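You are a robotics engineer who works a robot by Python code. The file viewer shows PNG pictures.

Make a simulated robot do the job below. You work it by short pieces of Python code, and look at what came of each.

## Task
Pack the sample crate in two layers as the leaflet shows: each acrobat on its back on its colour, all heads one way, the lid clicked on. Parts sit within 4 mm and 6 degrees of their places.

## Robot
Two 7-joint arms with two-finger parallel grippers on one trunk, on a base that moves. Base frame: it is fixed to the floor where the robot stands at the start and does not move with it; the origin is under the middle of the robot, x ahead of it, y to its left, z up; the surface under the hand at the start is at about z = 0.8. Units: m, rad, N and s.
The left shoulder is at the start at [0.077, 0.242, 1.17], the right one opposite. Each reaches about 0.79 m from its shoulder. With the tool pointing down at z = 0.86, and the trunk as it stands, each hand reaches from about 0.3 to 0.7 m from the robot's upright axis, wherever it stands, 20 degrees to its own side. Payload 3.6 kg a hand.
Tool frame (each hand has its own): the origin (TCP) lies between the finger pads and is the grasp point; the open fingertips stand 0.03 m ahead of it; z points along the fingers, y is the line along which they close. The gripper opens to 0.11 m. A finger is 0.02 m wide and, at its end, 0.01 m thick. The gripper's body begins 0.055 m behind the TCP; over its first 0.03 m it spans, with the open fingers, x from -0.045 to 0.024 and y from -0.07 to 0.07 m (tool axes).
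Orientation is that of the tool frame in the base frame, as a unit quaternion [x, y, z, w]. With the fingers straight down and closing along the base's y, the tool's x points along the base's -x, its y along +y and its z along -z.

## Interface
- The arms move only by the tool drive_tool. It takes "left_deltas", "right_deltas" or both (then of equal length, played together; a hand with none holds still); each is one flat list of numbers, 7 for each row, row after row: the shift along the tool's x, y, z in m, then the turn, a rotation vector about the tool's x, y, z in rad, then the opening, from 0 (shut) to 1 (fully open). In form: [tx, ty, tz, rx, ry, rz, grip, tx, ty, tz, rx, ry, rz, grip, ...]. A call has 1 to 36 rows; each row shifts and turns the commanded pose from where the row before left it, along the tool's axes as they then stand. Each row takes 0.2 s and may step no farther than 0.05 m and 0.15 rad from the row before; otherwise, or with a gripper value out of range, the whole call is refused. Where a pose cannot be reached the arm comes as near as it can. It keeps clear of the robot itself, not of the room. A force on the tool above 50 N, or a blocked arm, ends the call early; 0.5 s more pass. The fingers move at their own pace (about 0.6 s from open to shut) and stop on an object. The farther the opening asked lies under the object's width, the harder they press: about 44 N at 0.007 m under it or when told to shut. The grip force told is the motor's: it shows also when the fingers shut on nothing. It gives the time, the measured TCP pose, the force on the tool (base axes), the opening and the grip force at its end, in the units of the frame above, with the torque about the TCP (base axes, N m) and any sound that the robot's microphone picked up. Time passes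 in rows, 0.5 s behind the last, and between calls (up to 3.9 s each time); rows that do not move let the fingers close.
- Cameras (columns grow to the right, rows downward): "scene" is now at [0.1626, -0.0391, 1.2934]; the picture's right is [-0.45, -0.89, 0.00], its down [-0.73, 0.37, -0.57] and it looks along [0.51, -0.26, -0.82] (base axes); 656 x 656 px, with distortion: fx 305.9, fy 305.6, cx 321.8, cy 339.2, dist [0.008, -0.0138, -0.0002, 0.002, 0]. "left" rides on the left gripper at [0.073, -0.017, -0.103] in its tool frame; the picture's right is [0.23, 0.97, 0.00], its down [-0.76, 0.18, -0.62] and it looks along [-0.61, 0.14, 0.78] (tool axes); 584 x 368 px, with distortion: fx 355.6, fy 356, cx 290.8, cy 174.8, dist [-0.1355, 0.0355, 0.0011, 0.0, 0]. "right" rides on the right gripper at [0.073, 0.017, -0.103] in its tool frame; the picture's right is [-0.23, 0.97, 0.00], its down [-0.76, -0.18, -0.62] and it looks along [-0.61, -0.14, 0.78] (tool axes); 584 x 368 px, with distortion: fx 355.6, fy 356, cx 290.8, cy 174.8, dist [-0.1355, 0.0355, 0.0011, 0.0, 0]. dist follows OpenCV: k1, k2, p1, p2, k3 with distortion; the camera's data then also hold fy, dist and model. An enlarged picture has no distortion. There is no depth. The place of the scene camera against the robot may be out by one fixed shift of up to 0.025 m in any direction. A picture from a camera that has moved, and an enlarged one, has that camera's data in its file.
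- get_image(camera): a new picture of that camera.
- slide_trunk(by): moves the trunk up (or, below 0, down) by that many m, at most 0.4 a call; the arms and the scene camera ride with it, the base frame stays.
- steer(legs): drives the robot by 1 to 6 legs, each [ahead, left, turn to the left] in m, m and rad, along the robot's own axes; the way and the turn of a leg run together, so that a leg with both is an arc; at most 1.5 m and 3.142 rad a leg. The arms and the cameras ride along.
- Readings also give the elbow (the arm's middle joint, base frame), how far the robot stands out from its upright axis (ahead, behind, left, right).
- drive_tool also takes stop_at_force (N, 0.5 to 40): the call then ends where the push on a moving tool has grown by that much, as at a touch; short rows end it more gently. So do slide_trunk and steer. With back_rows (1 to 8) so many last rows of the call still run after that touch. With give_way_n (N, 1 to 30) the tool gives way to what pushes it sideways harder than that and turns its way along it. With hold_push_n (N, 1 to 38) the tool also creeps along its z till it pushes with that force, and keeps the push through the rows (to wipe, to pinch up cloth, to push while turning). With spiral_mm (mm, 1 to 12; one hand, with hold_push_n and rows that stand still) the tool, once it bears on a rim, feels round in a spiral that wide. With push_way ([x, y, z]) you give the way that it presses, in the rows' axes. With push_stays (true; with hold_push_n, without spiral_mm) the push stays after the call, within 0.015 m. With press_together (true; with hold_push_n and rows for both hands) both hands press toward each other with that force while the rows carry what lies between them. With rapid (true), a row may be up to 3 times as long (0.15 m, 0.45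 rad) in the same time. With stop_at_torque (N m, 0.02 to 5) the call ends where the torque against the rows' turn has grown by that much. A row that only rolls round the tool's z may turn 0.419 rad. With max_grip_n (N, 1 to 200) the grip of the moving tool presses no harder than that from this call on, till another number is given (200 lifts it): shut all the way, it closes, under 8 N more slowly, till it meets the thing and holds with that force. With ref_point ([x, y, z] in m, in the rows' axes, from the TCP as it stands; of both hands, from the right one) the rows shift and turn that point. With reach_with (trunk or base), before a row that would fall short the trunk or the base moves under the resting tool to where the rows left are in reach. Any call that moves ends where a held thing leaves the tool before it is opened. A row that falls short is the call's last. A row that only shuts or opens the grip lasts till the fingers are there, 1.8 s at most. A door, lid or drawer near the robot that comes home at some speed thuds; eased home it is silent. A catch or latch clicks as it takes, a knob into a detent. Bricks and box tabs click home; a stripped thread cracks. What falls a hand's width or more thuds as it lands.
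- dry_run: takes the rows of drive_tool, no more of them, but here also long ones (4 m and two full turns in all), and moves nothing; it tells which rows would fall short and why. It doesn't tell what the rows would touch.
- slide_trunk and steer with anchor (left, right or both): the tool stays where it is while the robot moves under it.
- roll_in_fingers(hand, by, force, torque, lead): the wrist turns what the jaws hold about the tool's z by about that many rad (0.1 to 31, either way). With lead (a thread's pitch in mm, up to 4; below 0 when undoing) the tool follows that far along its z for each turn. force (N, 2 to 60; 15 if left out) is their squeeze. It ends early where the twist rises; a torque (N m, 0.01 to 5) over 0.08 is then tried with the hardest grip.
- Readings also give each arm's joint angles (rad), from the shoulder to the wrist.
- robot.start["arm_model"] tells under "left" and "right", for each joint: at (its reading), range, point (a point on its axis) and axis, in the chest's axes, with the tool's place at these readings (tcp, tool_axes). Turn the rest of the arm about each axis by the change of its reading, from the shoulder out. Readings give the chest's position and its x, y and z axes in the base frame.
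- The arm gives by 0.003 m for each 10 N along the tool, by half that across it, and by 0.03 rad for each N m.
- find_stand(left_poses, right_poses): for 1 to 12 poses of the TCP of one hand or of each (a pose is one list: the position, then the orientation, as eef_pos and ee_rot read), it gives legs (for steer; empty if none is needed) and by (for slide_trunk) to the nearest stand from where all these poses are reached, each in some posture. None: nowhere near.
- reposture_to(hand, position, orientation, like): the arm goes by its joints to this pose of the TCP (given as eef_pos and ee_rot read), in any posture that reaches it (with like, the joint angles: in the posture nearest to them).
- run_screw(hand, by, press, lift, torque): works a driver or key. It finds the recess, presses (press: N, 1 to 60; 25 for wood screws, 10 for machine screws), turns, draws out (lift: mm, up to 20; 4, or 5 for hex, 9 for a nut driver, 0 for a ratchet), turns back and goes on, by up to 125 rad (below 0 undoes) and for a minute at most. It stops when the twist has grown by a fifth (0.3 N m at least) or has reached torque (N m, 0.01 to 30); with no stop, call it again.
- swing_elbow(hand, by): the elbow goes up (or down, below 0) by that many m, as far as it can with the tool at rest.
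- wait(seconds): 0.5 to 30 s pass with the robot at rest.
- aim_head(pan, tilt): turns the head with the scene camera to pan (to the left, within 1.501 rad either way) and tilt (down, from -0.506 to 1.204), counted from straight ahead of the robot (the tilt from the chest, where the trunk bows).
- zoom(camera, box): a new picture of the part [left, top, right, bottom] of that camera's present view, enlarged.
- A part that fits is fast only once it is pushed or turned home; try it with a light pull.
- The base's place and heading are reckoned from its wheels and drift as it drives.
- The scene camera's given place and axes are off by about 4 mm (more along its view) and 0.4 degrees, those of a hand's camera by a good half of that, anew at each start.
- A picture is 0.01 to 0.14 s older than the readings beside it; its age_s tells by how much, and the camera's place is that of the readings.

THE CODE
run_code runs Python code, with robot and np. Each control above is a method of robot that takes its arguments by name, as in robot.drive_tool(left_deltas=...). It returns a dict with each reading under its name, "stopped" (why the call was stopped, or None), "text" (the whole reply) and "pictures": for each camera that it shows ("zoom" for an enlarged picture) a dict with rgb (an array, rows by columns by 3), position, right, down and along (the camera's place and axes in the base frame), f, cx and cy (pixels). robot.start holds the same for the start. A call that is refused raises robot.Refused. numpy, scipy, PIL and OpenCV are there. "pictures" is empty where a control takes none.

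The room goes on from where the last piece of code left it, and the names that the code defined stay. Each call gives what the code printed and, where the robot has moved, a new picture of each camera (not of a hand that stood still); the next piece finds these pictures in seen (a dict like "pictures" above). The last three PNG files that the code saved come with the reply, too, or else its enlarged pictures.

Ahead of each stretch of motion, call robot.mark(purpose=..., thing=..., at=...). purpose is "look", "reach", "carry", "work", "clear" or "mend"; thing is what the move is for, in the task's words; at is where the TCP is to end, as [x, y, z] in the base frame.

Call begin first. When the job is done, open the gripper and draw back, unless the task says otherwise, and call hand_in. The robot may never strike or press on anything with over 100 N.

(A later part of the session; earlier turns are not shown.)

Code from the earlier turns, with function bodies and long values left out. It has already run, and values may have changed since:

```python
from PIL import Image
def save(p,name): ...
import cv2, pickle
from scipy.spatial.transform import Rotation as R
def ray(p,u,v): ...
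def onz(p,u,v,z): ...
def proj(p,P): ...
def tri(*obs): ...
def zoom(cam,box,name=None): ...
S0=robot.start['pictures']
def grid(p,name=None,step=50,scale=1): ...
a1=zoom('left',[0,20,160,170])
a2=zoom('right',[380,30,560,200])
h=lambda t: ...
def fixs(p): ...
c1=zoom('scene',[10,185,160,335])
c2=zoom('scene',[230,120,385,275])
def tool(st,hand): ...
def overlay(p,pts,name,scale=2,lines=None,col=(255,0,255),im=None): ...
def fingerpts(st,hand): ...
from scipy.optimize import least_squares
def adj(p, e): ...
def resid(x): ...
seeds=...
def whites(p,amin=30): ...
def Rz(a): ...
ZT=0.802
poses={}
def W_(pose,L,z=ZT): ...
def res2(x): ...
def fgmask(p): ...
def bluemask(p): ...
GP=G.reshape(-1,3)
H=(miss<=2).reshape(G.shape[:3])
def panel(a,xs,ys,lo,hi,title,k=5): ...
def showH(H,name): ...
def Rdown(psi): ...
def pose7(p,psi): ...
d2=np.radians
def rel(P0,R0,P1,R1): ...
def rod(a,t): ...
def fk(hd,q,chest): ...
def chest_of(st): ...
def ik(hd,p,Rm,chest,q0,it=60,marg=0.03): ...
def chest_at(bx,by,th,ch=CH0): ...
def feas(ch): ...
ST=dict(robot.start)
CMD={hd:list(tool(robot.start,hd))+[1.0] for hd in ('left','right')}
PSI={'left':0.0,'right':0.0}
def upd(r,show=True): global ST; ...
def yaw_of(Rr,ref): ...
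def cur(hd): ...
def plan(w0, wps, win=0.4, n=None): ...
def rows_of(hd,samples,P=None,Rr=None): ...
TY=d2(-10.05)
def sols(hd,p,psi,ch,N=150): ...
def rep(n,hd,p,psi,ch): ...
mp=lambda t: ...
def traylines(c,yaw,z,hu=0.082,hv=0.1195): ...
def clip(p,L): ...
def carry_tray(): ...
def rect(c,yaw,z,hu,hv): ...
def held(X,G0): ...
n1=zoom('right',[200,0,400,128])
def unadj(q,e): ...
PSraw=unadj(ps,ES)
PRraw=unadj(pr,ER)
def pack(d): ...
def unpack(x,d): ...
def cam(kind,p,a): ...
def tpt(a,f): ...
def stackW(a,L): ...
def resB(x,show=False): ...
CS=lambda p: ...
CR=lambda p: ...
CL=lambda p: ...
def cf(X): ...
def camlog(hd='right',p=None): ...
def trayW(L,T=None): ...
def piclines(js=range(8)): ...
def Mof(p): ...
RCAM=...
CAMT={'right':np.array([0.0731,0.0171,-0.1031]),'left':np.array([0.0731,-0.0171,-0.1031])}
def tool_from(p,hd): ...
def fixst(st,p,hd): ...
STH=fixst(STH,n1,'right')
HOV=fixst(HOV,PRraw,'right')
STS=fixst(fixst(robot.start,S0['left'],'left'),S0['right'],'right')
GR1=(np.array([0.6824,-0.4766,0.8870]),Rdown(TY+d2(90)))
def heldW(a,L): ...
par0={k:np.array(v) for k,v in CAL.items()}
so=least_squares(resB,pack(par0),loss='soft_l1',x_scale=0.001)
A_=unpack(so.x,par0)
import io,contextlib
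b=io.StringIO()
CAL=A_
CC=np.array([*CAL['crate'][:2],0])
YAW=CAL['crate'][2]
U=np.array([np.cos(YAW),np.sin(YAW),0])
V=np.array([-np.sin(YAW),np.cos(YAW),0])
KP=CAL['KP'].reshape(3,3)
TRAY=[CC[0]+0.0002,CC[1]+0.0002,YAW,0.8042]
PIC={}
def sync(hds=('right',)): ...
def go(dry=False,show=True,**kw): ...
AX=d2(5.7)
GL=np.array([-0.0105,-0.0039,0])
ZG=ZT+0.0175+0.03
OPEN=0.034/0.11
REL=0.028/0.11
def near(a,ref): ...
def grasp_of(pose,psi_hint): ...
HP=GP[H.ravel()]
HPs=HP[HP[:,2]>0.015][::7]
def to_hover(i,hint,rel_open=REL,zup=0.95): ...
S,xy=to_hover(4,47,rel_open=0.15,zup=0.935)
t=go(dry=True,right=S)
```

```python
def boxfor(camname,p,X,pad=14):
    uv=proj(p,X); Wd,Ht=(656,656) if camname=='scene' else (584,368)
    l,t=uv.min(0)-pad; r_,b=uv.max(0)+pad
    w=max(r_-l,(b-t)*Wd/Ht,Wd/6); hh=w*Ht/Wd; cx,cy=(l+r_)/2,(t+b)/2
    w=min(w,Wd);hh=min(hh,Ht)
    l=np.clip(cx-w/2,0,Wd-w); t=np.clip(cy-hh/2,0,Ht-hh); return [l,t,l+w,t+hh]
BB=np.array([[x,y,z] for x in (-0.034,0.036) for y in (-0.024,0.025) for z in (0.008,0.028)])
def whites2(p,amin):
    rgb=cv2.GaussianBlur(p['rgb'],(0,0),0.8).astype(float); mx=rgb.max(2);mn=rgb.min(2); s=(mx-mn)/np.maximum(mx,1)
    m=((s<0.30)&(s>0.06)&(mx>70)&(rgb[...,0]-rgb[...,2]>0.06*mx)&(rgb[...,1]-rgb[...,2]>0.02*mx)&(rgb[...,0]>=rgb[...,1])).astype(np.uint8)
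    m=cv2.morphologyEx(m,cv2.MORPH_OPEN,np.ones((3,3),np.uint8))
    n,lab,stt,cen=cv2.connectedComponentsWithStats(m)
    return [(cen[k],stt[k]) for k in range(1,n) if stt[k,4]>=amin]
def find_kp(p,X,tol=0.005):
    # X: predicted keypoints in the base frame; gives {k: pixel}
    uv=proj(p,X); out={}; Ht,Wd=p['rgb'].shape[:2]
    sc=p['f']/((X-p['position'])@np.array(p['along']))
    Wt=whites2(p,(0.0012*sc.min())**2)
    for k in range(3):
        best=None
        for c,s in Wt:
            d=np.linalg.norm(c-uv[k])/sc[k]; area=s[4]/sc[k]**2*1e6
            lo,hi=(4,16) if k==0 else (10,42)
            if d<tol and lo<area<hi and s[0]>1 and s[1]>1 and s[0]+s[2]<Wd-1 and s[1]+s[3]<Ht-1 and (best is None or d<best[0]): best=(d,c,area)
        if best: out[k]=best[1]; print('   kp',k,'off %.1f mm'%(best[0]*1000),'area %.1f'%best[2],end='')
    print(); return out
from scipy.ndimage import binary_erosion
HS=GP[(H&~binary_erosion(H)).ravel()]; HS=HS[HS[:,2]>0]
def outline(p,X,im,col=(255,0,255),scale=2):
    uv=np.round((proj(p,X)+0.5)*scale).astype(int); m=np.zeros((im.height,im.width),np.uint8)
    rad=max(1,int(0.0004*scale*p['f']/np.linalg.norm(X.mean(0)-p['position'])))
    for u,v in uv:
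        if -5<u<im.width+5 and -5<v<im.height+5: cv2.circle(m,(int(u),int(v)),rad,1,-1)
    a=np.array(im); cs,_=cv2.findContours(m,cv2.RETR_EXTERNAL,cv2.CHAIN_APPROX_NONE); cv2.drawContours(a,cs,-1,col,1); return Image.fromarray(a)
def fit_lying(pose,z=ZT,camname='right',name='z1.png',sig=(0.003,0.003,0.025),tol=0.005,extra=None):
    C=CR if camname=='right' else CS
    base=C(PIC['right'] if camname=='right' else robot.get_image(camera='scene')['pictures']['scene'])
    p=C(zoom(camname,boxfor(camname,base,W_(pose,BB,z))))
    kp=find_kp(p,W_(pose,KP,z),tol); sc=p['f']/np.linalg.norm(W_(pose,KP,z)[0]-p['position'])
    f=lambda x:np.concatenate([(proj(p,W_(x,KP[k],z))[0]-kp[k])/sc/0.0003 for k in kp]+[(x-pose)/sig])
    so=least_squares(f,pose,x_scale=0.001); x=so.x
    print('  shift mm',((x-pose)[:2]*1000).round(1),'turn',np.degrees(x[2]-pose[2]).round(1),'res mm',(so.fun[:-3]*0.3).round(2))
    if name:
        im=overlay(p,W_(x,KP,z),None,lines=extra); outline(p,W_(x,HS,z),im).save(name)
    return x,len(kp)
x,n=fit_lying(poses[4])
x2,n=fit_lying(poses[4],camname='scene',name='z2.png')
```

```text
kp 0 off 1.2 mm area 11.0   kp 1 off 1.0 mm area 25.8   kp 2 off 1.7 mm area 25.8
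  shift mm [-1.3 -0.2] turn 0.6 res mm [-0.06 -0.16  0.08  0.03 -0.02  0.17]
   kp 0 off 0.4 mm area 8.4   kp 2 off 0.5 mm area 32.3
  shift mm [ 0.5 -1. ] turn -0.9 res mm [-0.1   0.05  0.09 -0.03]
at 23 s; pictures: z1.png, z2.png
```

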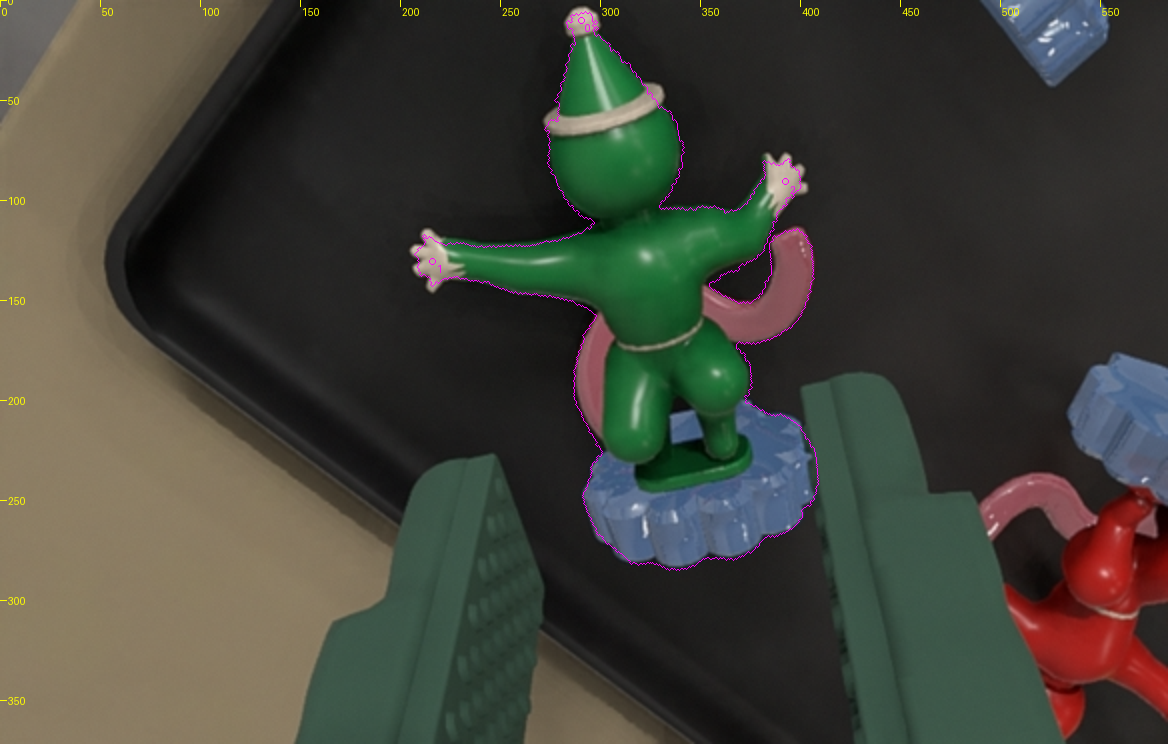

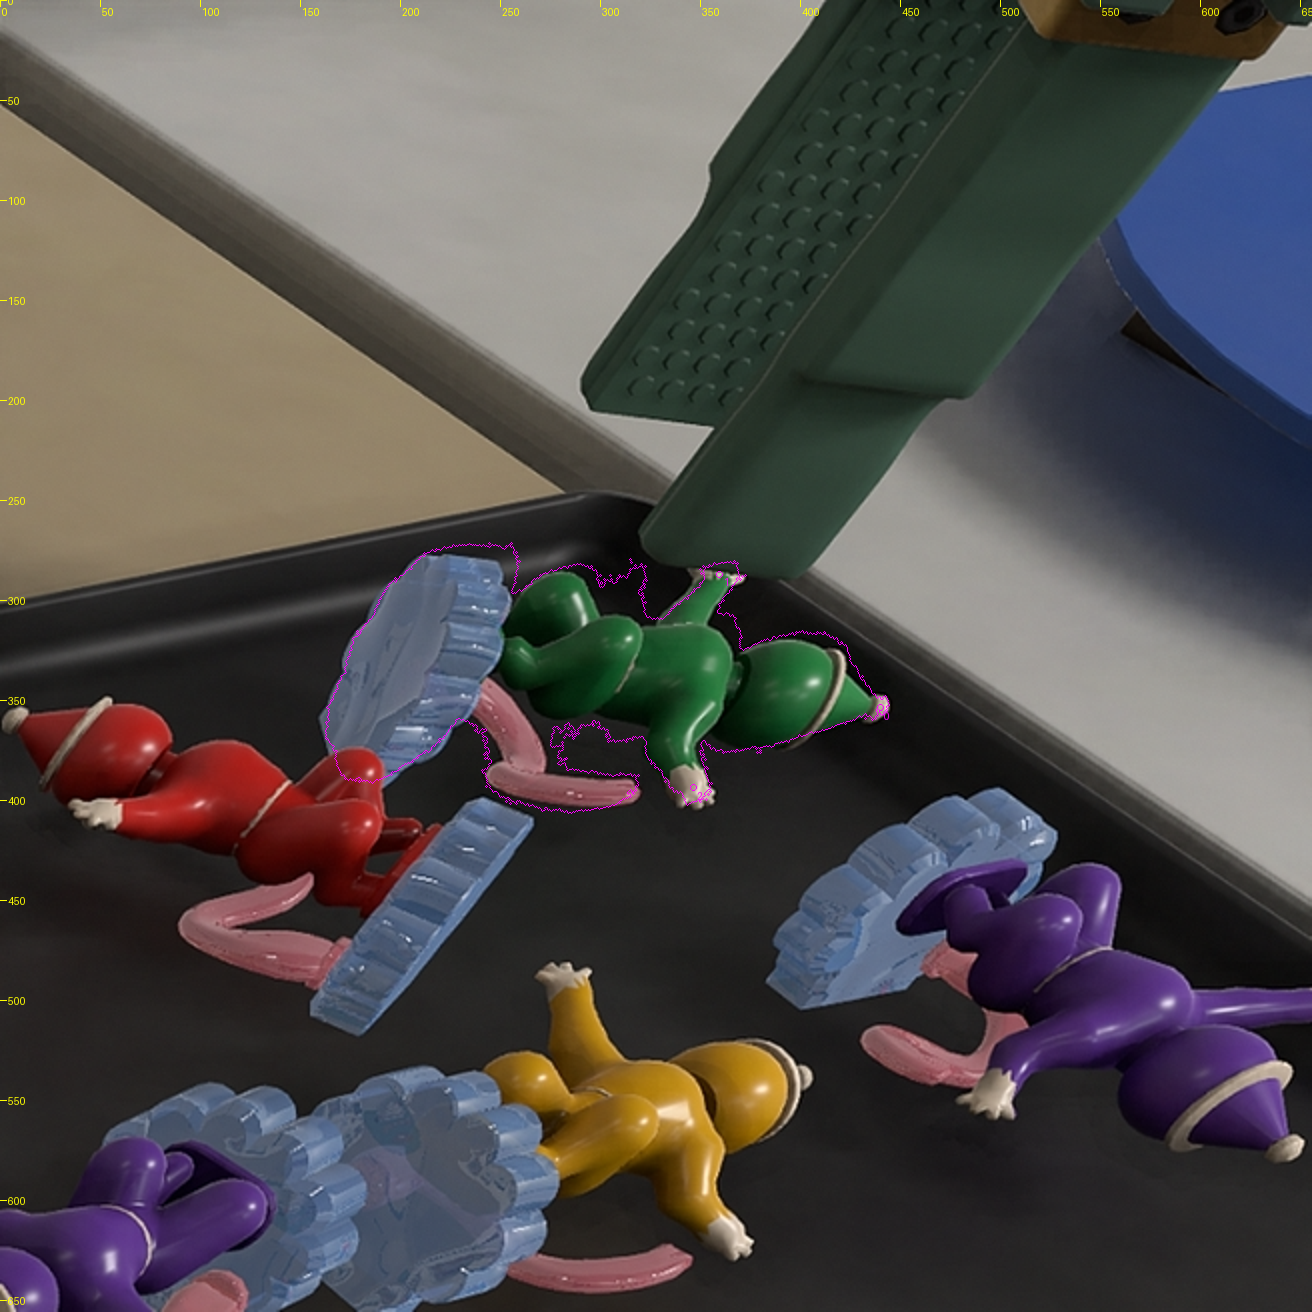

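```python
poses[4]=x
def grip_rows(i):
    c=cur('right'); gx_,gy_,a=grasp_of(poses[i],c[3])
    S=plan(c,[(gx_,gy_,c[2]-0.012,a,OPEN,0.06),(gx_,gy_,ZG,a,OPEN,0.06)],win=0.3)
    e=S[-1].copy(); e[4]=0
    return np.vstack([S,e])
S=grip_rows(4)
robot.mark(purpose='reach',thing='green acrobat',at=[float(a) for a in S[-1][:3]])
r=go(right=S,max_grip_n=12)
def fit_held(pose_w,z,name='z1.png',tol=0.006):
    # full 6-dof fit with weak priors on tilt and height, from the hand camera
    base=CR(PIC['right']); p=CR(zoom('right',boxfor('right',base,W_(pose_w,BB,z))))
    kp=find_kp(p,W_(pose_w,KP,z),tol); sc=p['f']/np.linalg.norm(W_(pose_w,KP,z)[0]-p['position'])
    def TW(x,L): return W_(x[:3],R.from_rotvec([x[4],x[5],0]).apply(L-GL-[0,0,0.023])+GL+[0,0,0.023],z+x[3])
    x0=np.array([*pose_w,0,0,0])
    f=lambda x:np.concatenate([(proj(p,TW(x,KP[k][None]))[0]-kp[k])/sc/0.0002 for k in kp]+[(x-x0)/[0.002,0.002,0.08,0.0007,0.04,0.04]])
    so=least_squares(f,x0,x_scale=0.001); x=so.x
    print('  shift mm',((x-x0)[[0,1,3]]*1000).round(1),'yaw,roll,pitch',np.degrees((x-x0)[[2,4,5]]).round(1),'res mm',(so.fun[:-6]*0.2).round(2))
    if name: outline(p,TW(x,HS),overlay(p,TW(x,KP),None)).save(name)
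    return x
xh=fit_held(poses[4],ZT)
p=CS(zoom('scene',[550,140,656,246])); grid(p,'z2.png',scale=2)
```

```text
t 25.4 stopped None {} ["right joints allow a turn about the tool's z of: [3.84, -2.443]"]
right [ 0.4999 -0.6744  0.8497] err [0.6 0.7 0.2] ypr err [-0.26 -0.08 -0.17] w 0.0195 gf 9.6 F [-0.7, -0.1, 1.4] q [-0.846, 1.848, 1.089, 0.922, 2.313, -1.871, -0.634] chest [0.1211, 0.0001, 1.0208]
   kp 0 off 1.7 mm area 10.6   kp 1 off 1.2 mm area 23.5   kp 2 off 1.2 mm area 25.1
  shift mm [ 0.8 -0.2 -0.6] yaw,roll,pitch [ 1.5  0.3 -1. ] res mm [-0.04 -0.17 -0.01  0.11  0.06  0.11]
at 25 s; pictures: scene, right, z1.png, z2.png
```

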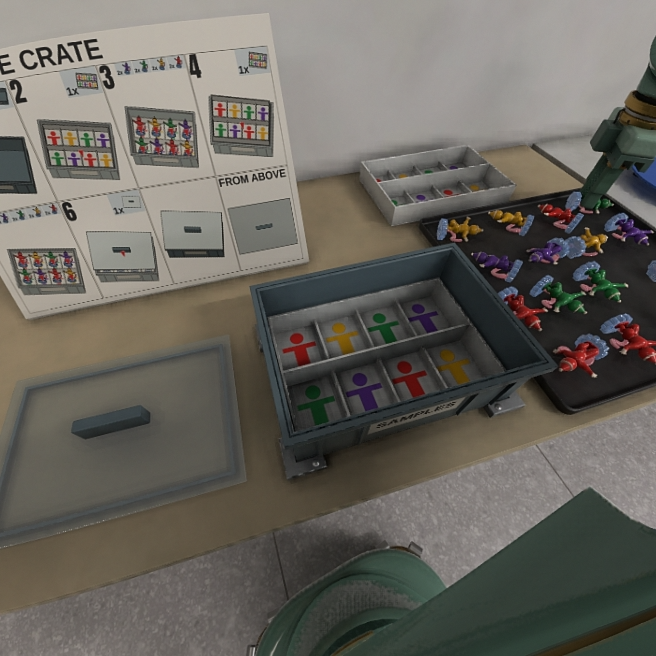

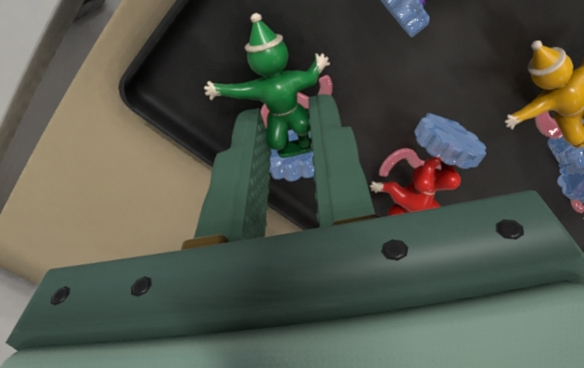

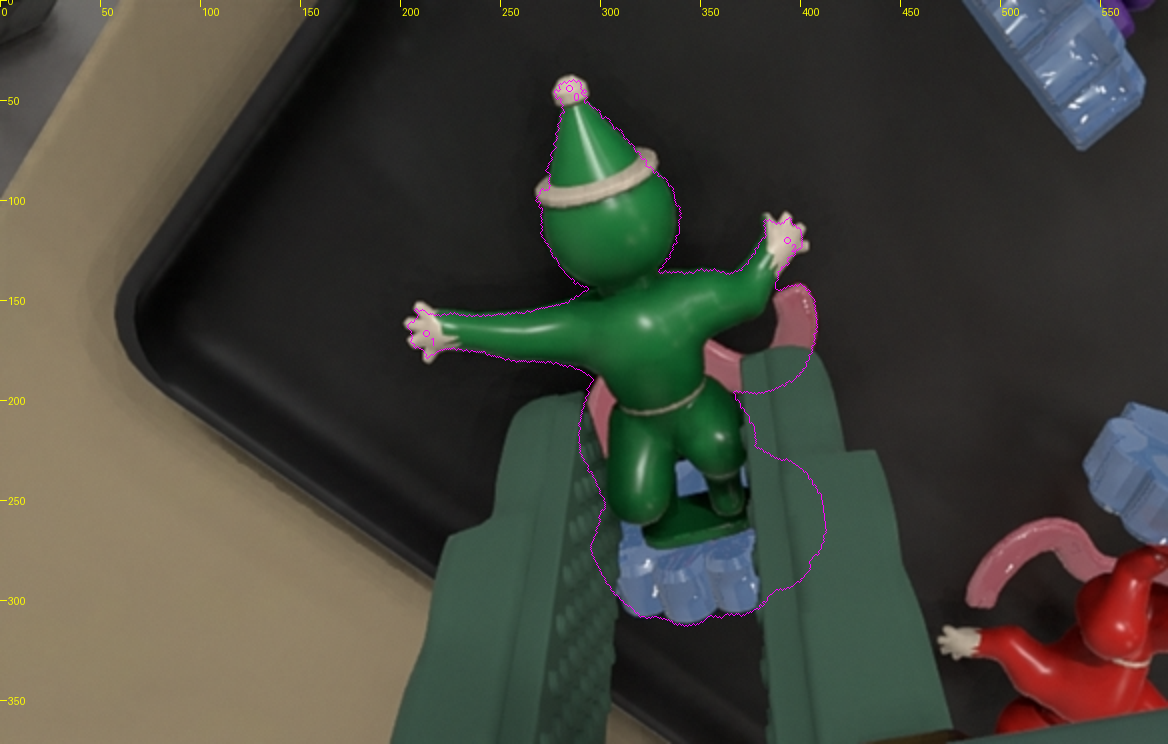

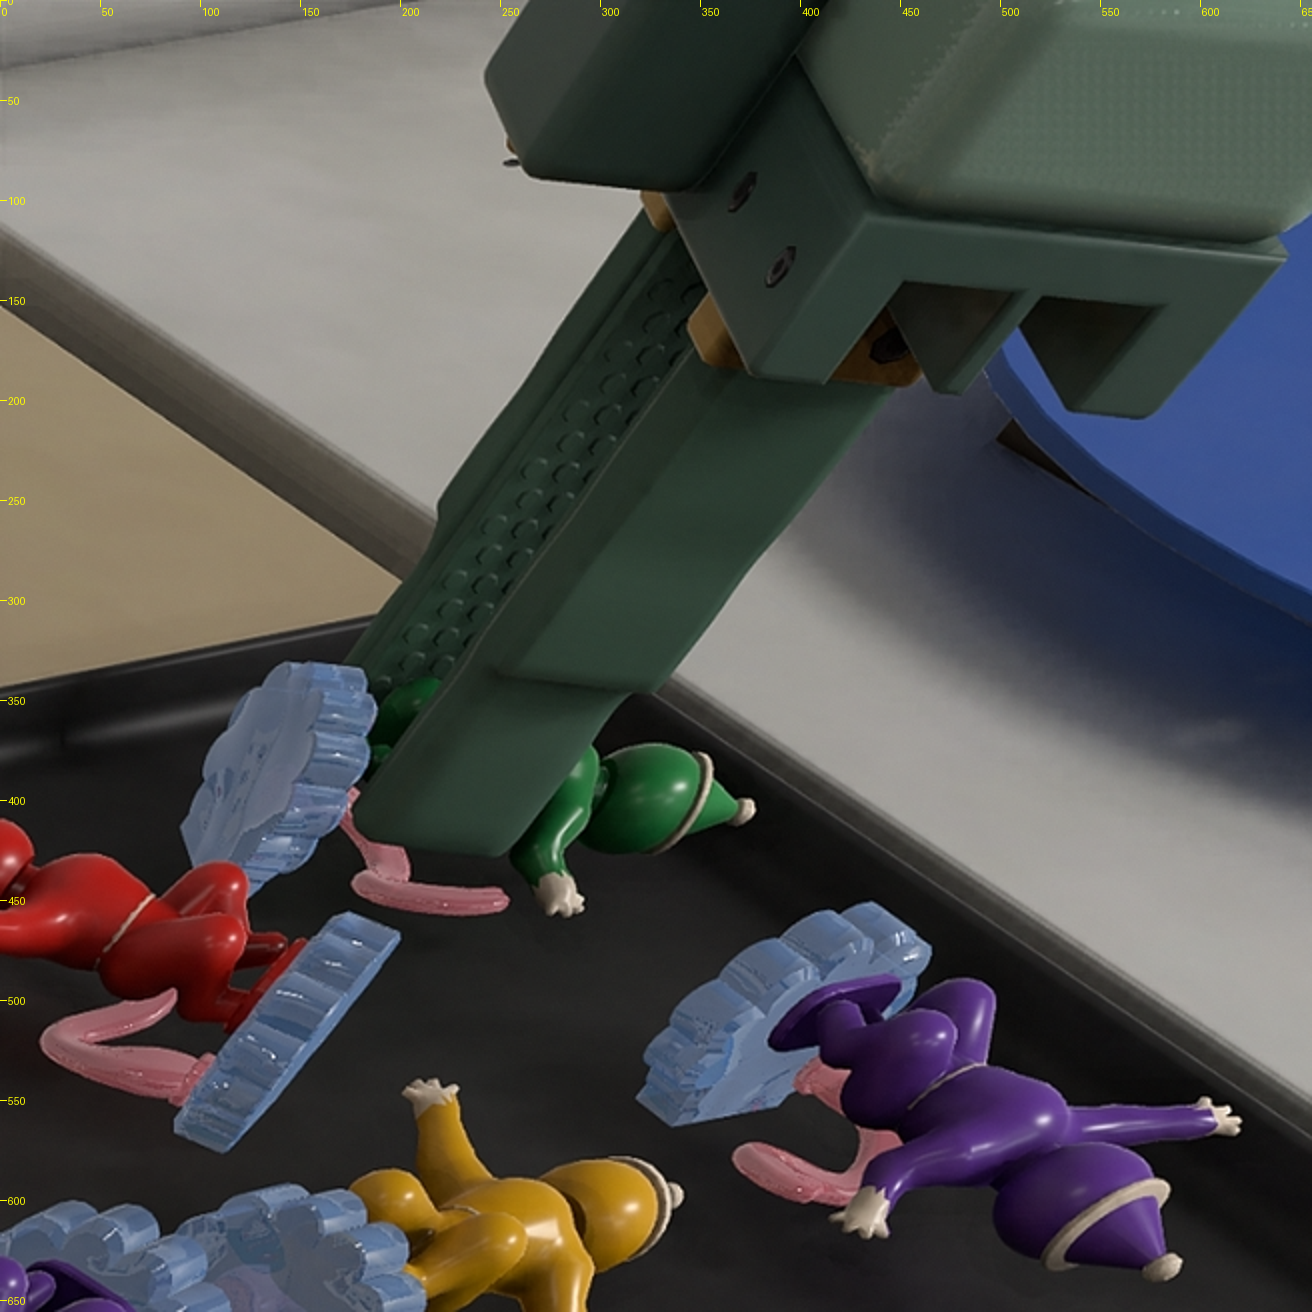

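```python
def nominal(j):
    c=trayW(tpt(CAL,(j,'h',0))-[CAL['pic'][0],0,0]+[-0.001,0.0012,0])[0]
    return np.array([c[0],c[1],TRAY[2]-AX]),c[2]
def set_rel(xh,z):
    global REL_
    c=cur('right'); d=Rz(-c[3])@(np.array([xh[0],xh[1],z])-c[:3]); REL_=(d,xh[2]-c[3])
def held_pose():
    c=cur('right'); p=c[:3]+Rz(c[3])@REL_[0]; return np.array([p[0],p[1],c[3]+REL_[1]]),p[2]
def place_of(j,hint):
    N,zf=nominal(j); a=near(N[2]-REL_[1],hint); p=np.array([N[0],N[1],0])-Rz(a)@REL_[0]
    return p[0],p[1],a,zf
def carry_rows(j,hint,zh=0.946):
    c=cur('right'); x,y,a,zf=place_of(j,d2(hint)); d=np.array([x,y])-c[:2]; L=np.linalg.norm(d)
    # where the held figure comes within reach of the crate's rim
    fs=np.linspace(0,1,101); uv=cf(np.c_[c[:2]+fs[:,None]*d,0*fs]); f1=fs[np.argmax((np.abs(uv[:,0])<0.094+0.06)&(np.abs(uv[:,1])<0.131+0.06))]
    f1=max(f1,0.0); ztop=0.957
    w=[(c[0],c[1],c[2]+0.012,c[3],0,0.06),(c[0],c[1],0.90 if f1*L>0.05 else 0.94,c[3],0,0.18)]
    w+=[(*(c[:2]+d*f1),ztop,c[3]+(a-c[3])*f1,0),(x,y,max(zh,ztop-0.006),a,0,0.2),(x,y,zh,a,0,0.06)]
    return plan(c,w),(x,y)
set_rel(xh,ZT)
print(REL_)
S,xy=carry_rows(2,170)
t=go(dry=True,right=S)
if 'every row' in t:
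    robot.mark(purpose='carry',thing='green acrobat',at=[float(xy[0]),float(xy[1]),0.854])
    r=go(right=S)
    hp,hz=held_pose(); xh=fit_held(hp,hz)
    p=CR(PIC['right']); overlay(p,None,'z2.png',lines=clip(p,[trayW(l) for l in piclines()]))
```

```text
(array([-0.0114, -0.0037, -0.0477]), np.float64(-3.2109708036857354))
dry {'right': 20} every row is in reach
t 29.9 stopped None {} ["right joints allow a turn about the tool's z of: [4.538, -2.443]"]
right [ 0.4146 -0.2031  0.9443] err [ 1.1 -1.3 -1.7] ypr err [-0.09  0.12 -0.01] w 0.0195 gf 10.2 F [-0.2, -0.4, 0.2] q [-0.714, 2.21, 1.449, 2.281, 2.635, -1.951, -0.958] chest [0.1209, 0.0002, 1.0212]
   kp 0 off 0.3 mm area 9.8   kp 1 off 0.4 mm area 21.4   kp 2 off 0.4 mm area 27.2
  shift mm [-0.3 -0.2 -0.6] yaw,roll,pitch [ 0.5  0.2 -0.4] res mm [-0.04 -0.16 -0.03  0.11  0.08  0.1 ]
at 30 s; pictures: scene, right, z1.png, z2.png
```

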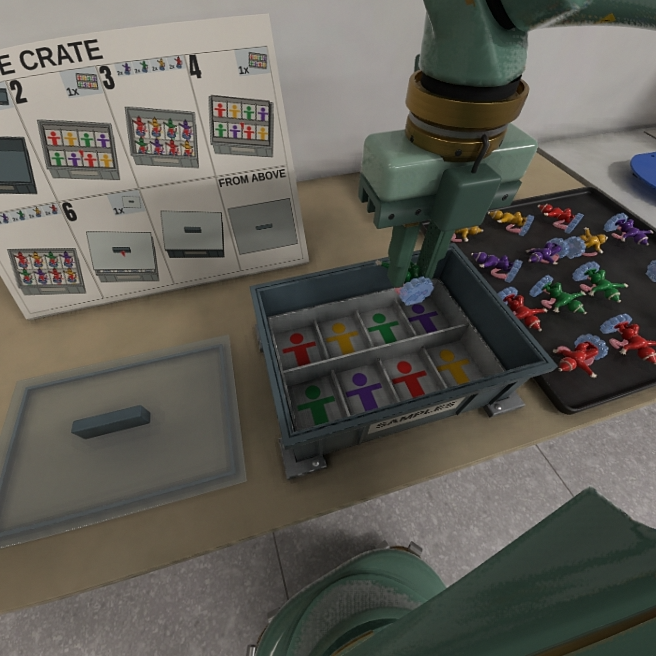

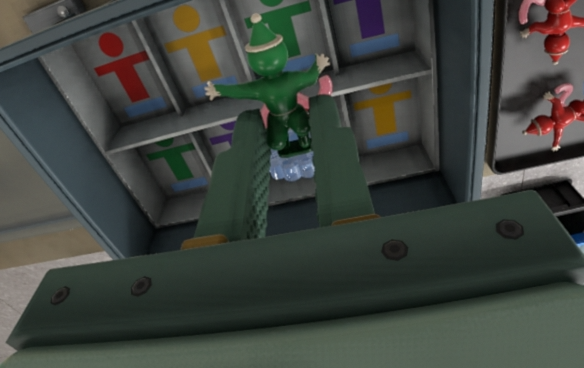

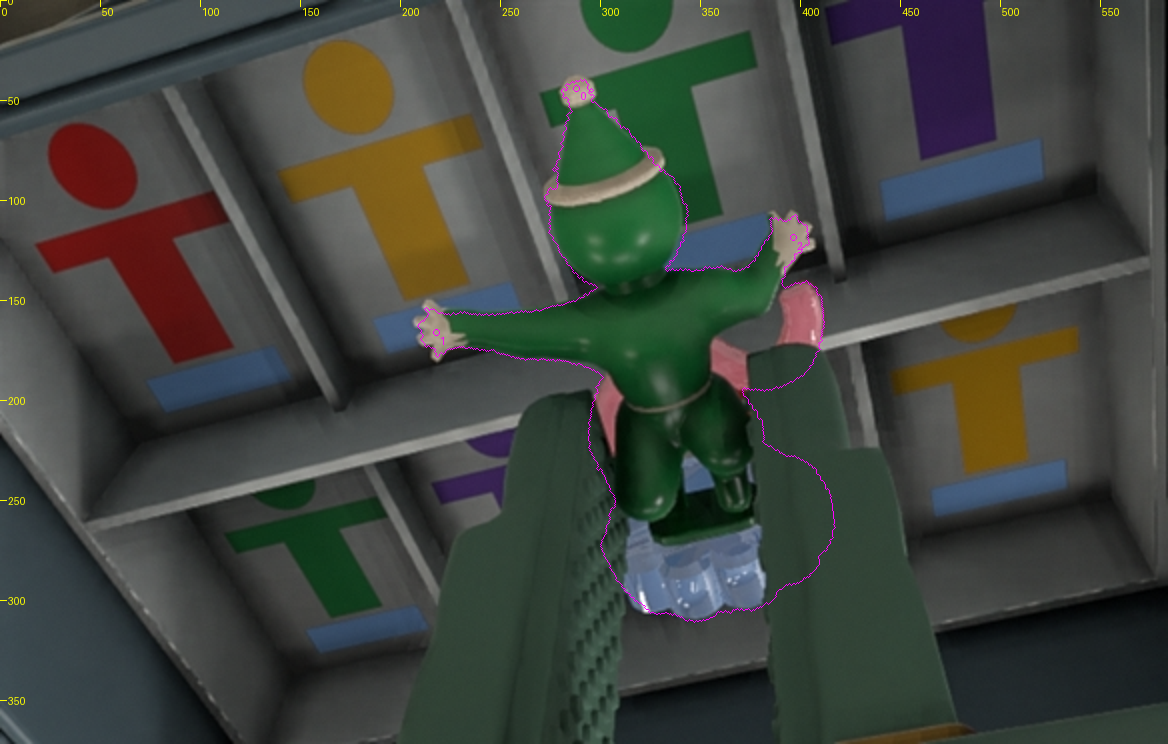

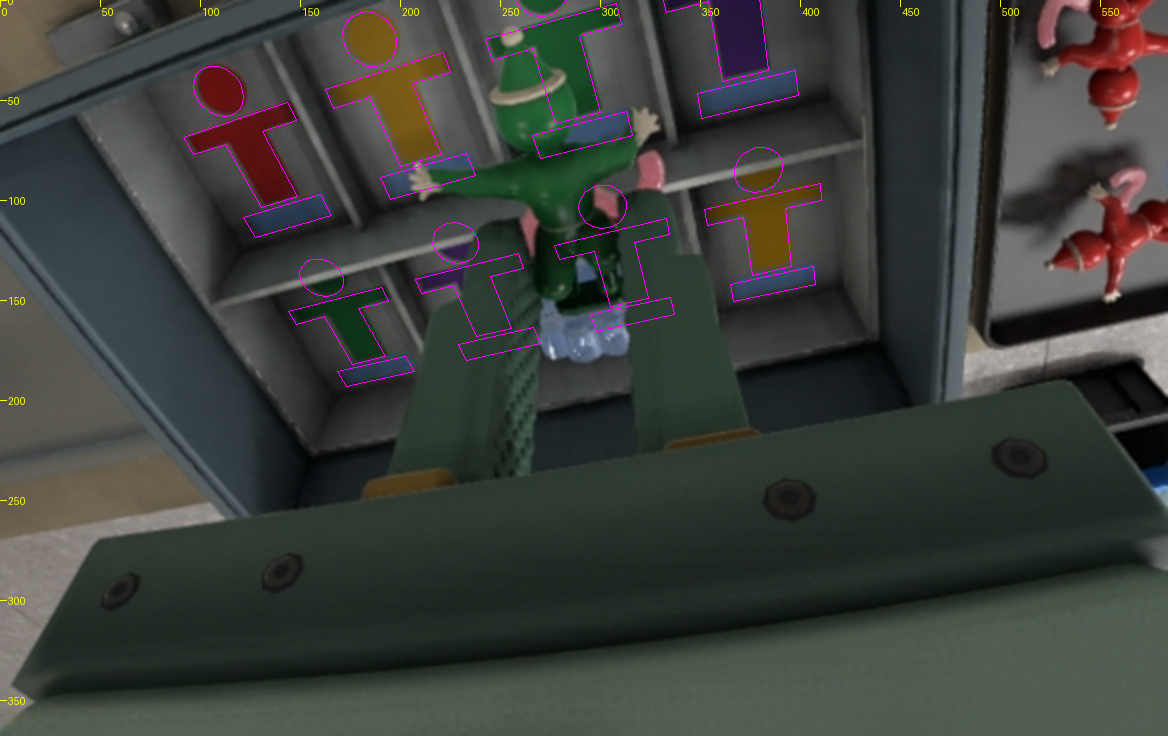

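```python
set_rel(xh,hz)
c=cur('right'); x,y,a,zf=place_of(2,c[3]); zt=zf-REL_[0][2]; print(x,y,zt)
S=[(x,y,z,a,0) for z in np.linspace(c[2]-0.01,zt-0.004,8)]
robot.mark(purpose='carry',thing='green acrobat',at=[float(x),float(y),float(zt)])
r=go(right=S,stop_at_force=2.0)
hp,hz=held_pose(); print('figure z',hz,'floor',zf); xh=fit_held(hp,hz)
N,_=nominal(2); print('off place',((xh[:2]-N[:2])@np.array([U[:2],V[:2]]).T*1000).round(1),np.degrees(near(xh[2],N[2])-N[2]).round(1))
```

```text
0.41368799200799433 -0.201455519460684 0.854333284454433
t 34.5 stopped stopped in row 8 (right hand): the force on the tool changed by as much as was asked; the commanded pose now lies on the row's line, as far along as the tool got {} ["right joints allow a turn about the tool's z of: [4.363, -2.094]"]
right [ 0.413  -0.2011  0.8537] err [-0.7  0.4  3.4] ypr err [ 0.21 -0.23 -0.18] w 0.0195 gf 9.6 F [-0.1, 0.0, -0.3] q [-0.845, 2.211, 1.265, 2.377, 2.25, -1.7, -1.012] chest [0.1211, 0.0001, 1.0199]
figure z 0.8060713571801045 floor 0.8066774950193849
   kp 1 off 0.1 mm area 21.2   kp 2 off 0.2 mm area 14.9
  shift mm [0.  0.2 0. ] yaw,roll,pitch [-0.2 -0.  -0. ] res mm [ 0. -0. -0. -0.]
off place [-0.8  0.5] -0.0
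at 34 s; pictures: scene, right, z1.png
```

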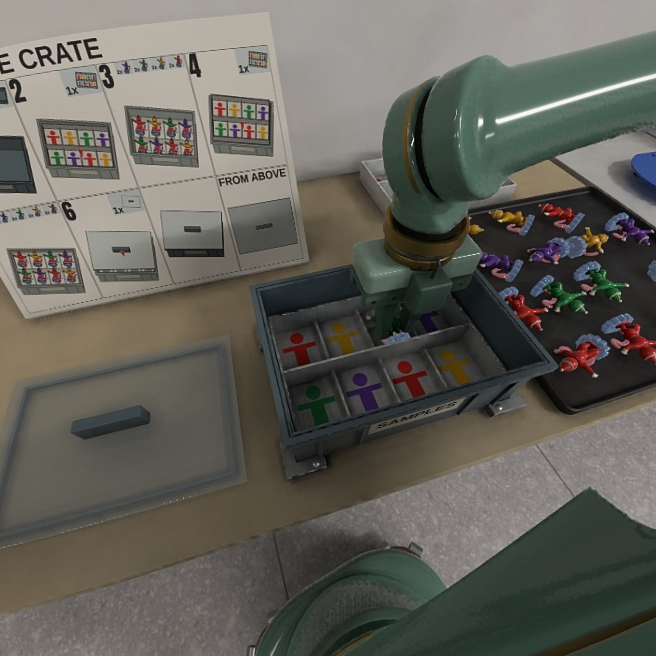

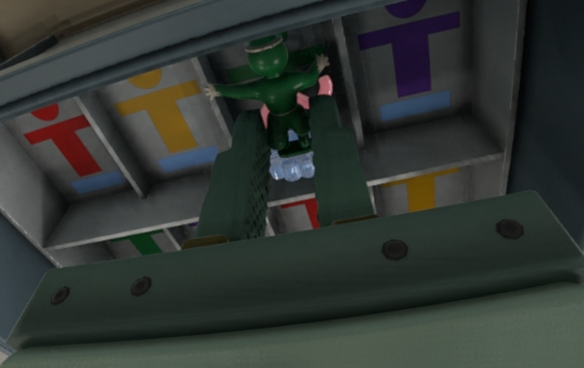

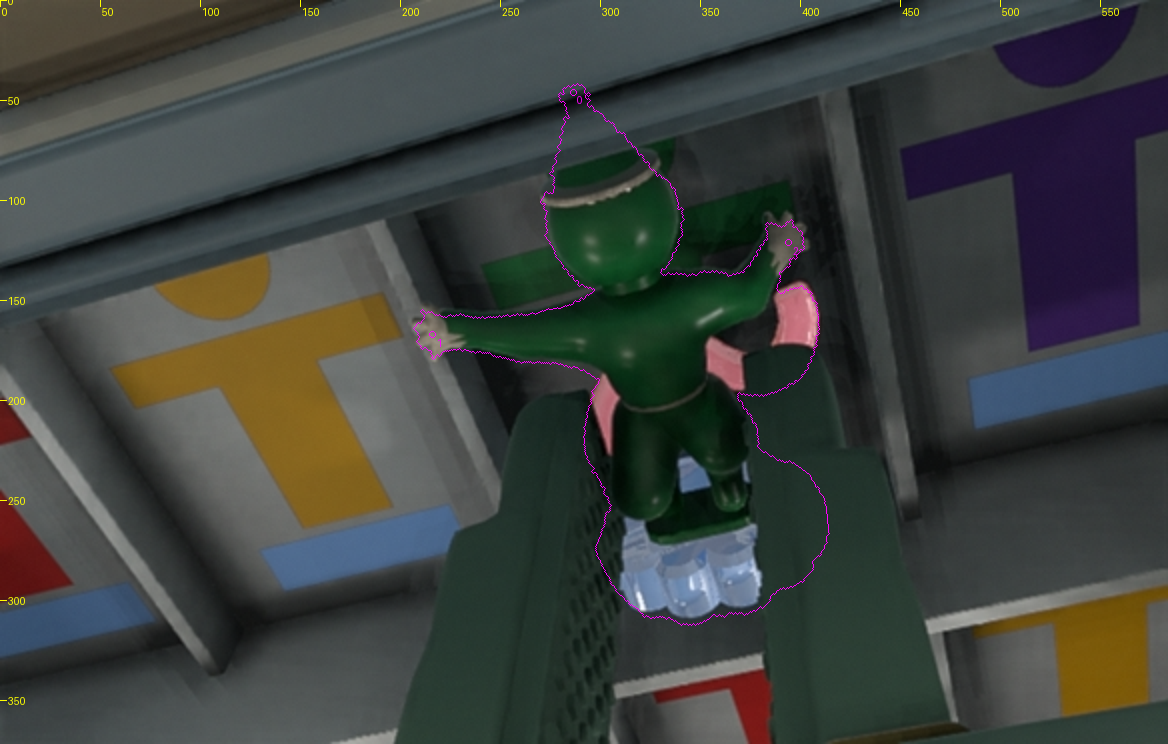

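```python
def release_rows(dz=0.03):
    c=cur('right'); c[4]=REL
    return np.vstack([c,plan(c,[(c[0],c[1],c[2]+dz,c[3],REL,0.1)],win=0.3)])
def off_place(x,j):
    N,_=nominal(j); print('  cell',j,'off place (u,v) mm',((x[:2]-N[:2])@np.array([U[:2],V[:2]]).T*1000).round(1),'deg',np.degrees(near(x[2],N[2])-N[2]).round(1))
S=release_rows(); robot.mark(purpose='clear',thing='green acrobat',at=[float(a) for a in S[-1][:3]])
r=go(right=S)
N,zf=nominal(2); x,n=fit_lying(xh[:3],z=zf-0.001,sig=(0.003,0.003,0.08)); off_place(x,2)
```

```text
t 35.6 stopped None {} ["right joints allow a turn about the tool's z of: [4.538, -2.094]"]
right [ 0.4138 -0.2001  0.8827] err [ 0.8  0.9 -1. ] ypr err [0.06 0.24 0.06] w 0.0287 gf 0.1 F [-0.3, 1.0, 1.2] q [-0.75, 2.213, 1.274, 2.356, 2.375, -1.733, -1.03] chest [0.1212, 0.0002, 1.0199]
   kp 1 off 1.5 mm area 23.1   kp 2 off 1.4 mm area 16.1
  shift mm [1.2 0.8] turn -0.1 res mm [-0.02  0.01  0.04 -0.  ]
  cell 2 off place (u,v) mm [0.2 1.5] deg -0.1
at 36 s; pictures: scene, right, z1.png
```

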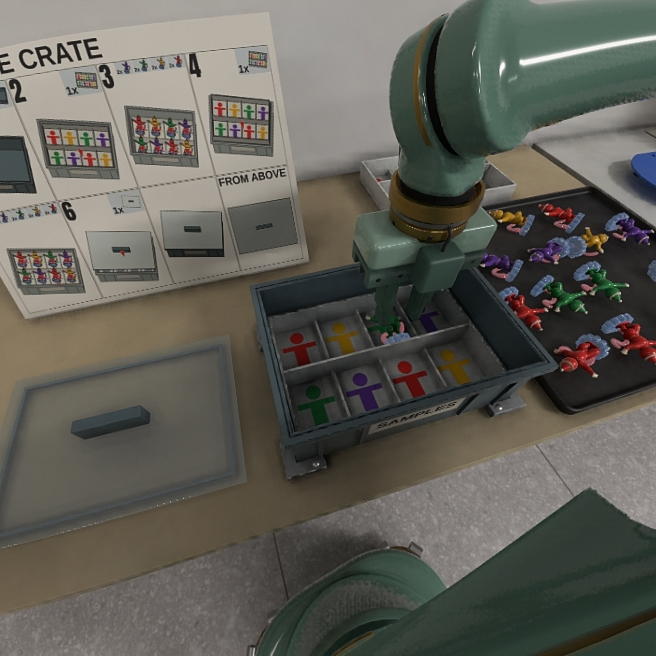

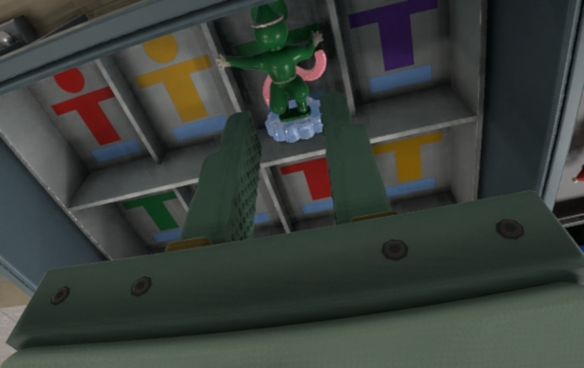

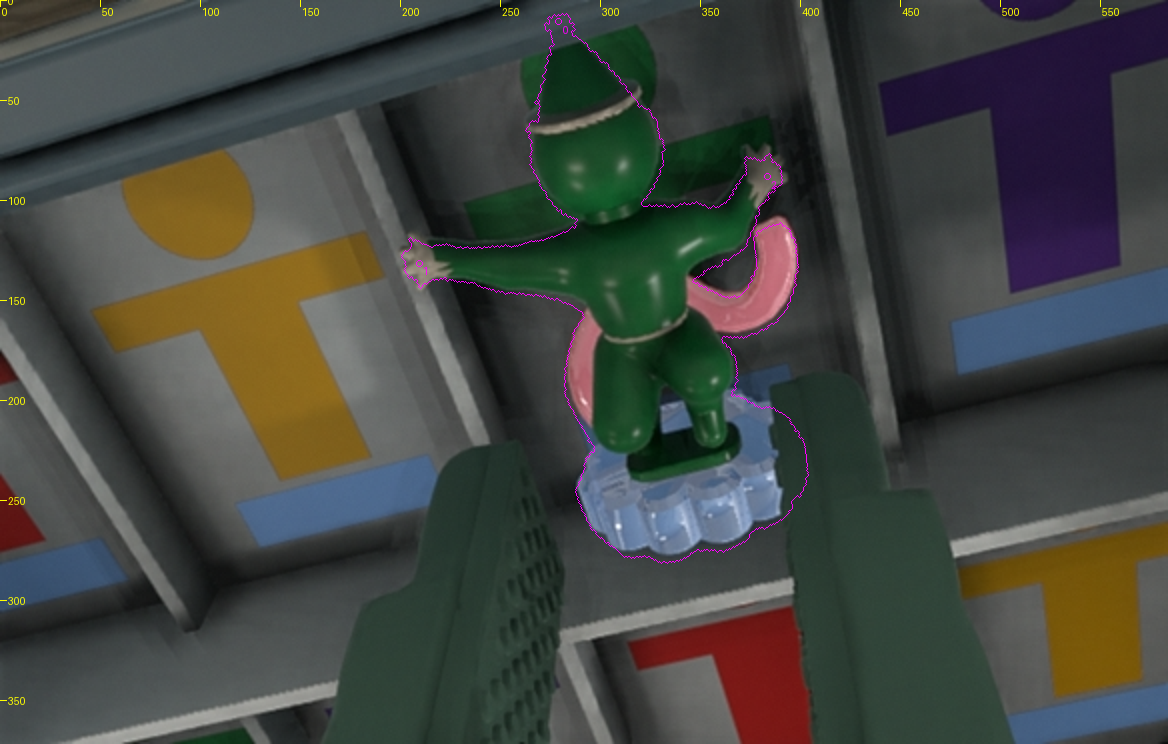

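```python
DONE={2:4}
def hover_rows(i,hint,zup=0.95):
    c=cur('right'); x,y,a=grasp_of(poses[i],d2(hint)); g=c[4]
    d=np.array([x,y])-c[:2]; L=np.linalg.norm(d)
    fs=np.linspace(0,1,101); uv=cf(np.c_[c[:2]+fs[:,None]*d,0*fs]); out=(np.abs(uv[:,0])>0.094+0.045)|(np.abs(uv[:,1])>0.131+0.045)
    f1=min(fs[np.argmax(out)],0.9); f2=max(f1+0.03,1-0.04/L)
    w=[(c[0],c[1],zup,c[3],g,0.18),(*(c[:2]+d*f1),0.94,c[3]+(a-c[3])*f1,OPEN),(*(c[:2]+d*f2),0.905,c[3]+(a-c[3])*min(1,f2+0.05),OPEN),(x,y,0.885,a,OPEN,0.14)]
    return plan(c,w),(x,y)
NAME={'G':'green acrobat','P':'purple acrobat','R':'red acrobat','Y':'yellow acrobat'}
def reach(i,hint,zup=0.95):
    S,xy=hover_rows(i,hint,zup); t=go(dry=True,right=S)
    if 'every row' not in t: return False
    robot.mark(purpose='reach',thing=NAME[seeds[i][2]],at=[float(xy[0]),float(xy[1]),ZG])
    r=go(right=S); return r['stopped'] is None
if reach(8,168,zup=0.94):
    x,n=fit_lying(poses[8])
    p=CS(zoom('scene',[330,280,440,390])); N,zf=nominal(2); outline(p,W_(N,HS,zf-0.001),grid(p,scale=2)).save('z2.png')
```

```text
dry {'right': 16} every row is in reach
t 39.2 stopped None {} ["right joints allow a turn about the tool's z of: [5.411, -0.524]"]
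right [ 0.4173 -0.6713  0.8846] err [-1.6 -0.7 -0.4] ypr err [-0.35  0.15  0.07] w 0.0333 gf 0.0 F [0.2, -0.7, 1.0] q [-0.361, 1.534, 0.951, 1.285, 2.292, -2.265, -2.435] chest [0.121, -0.0001, 1.0201]
   kp 0 off 1.2 mm area 5.4   kp 2 off 1.4 mm area 15.1
  shift mm [-0.7  1.3] turn 0.3 res mm [-0.29 -0.26  0.29  0.19]
at 39 s; pictures: scene, right, z1.png, z2.png
```

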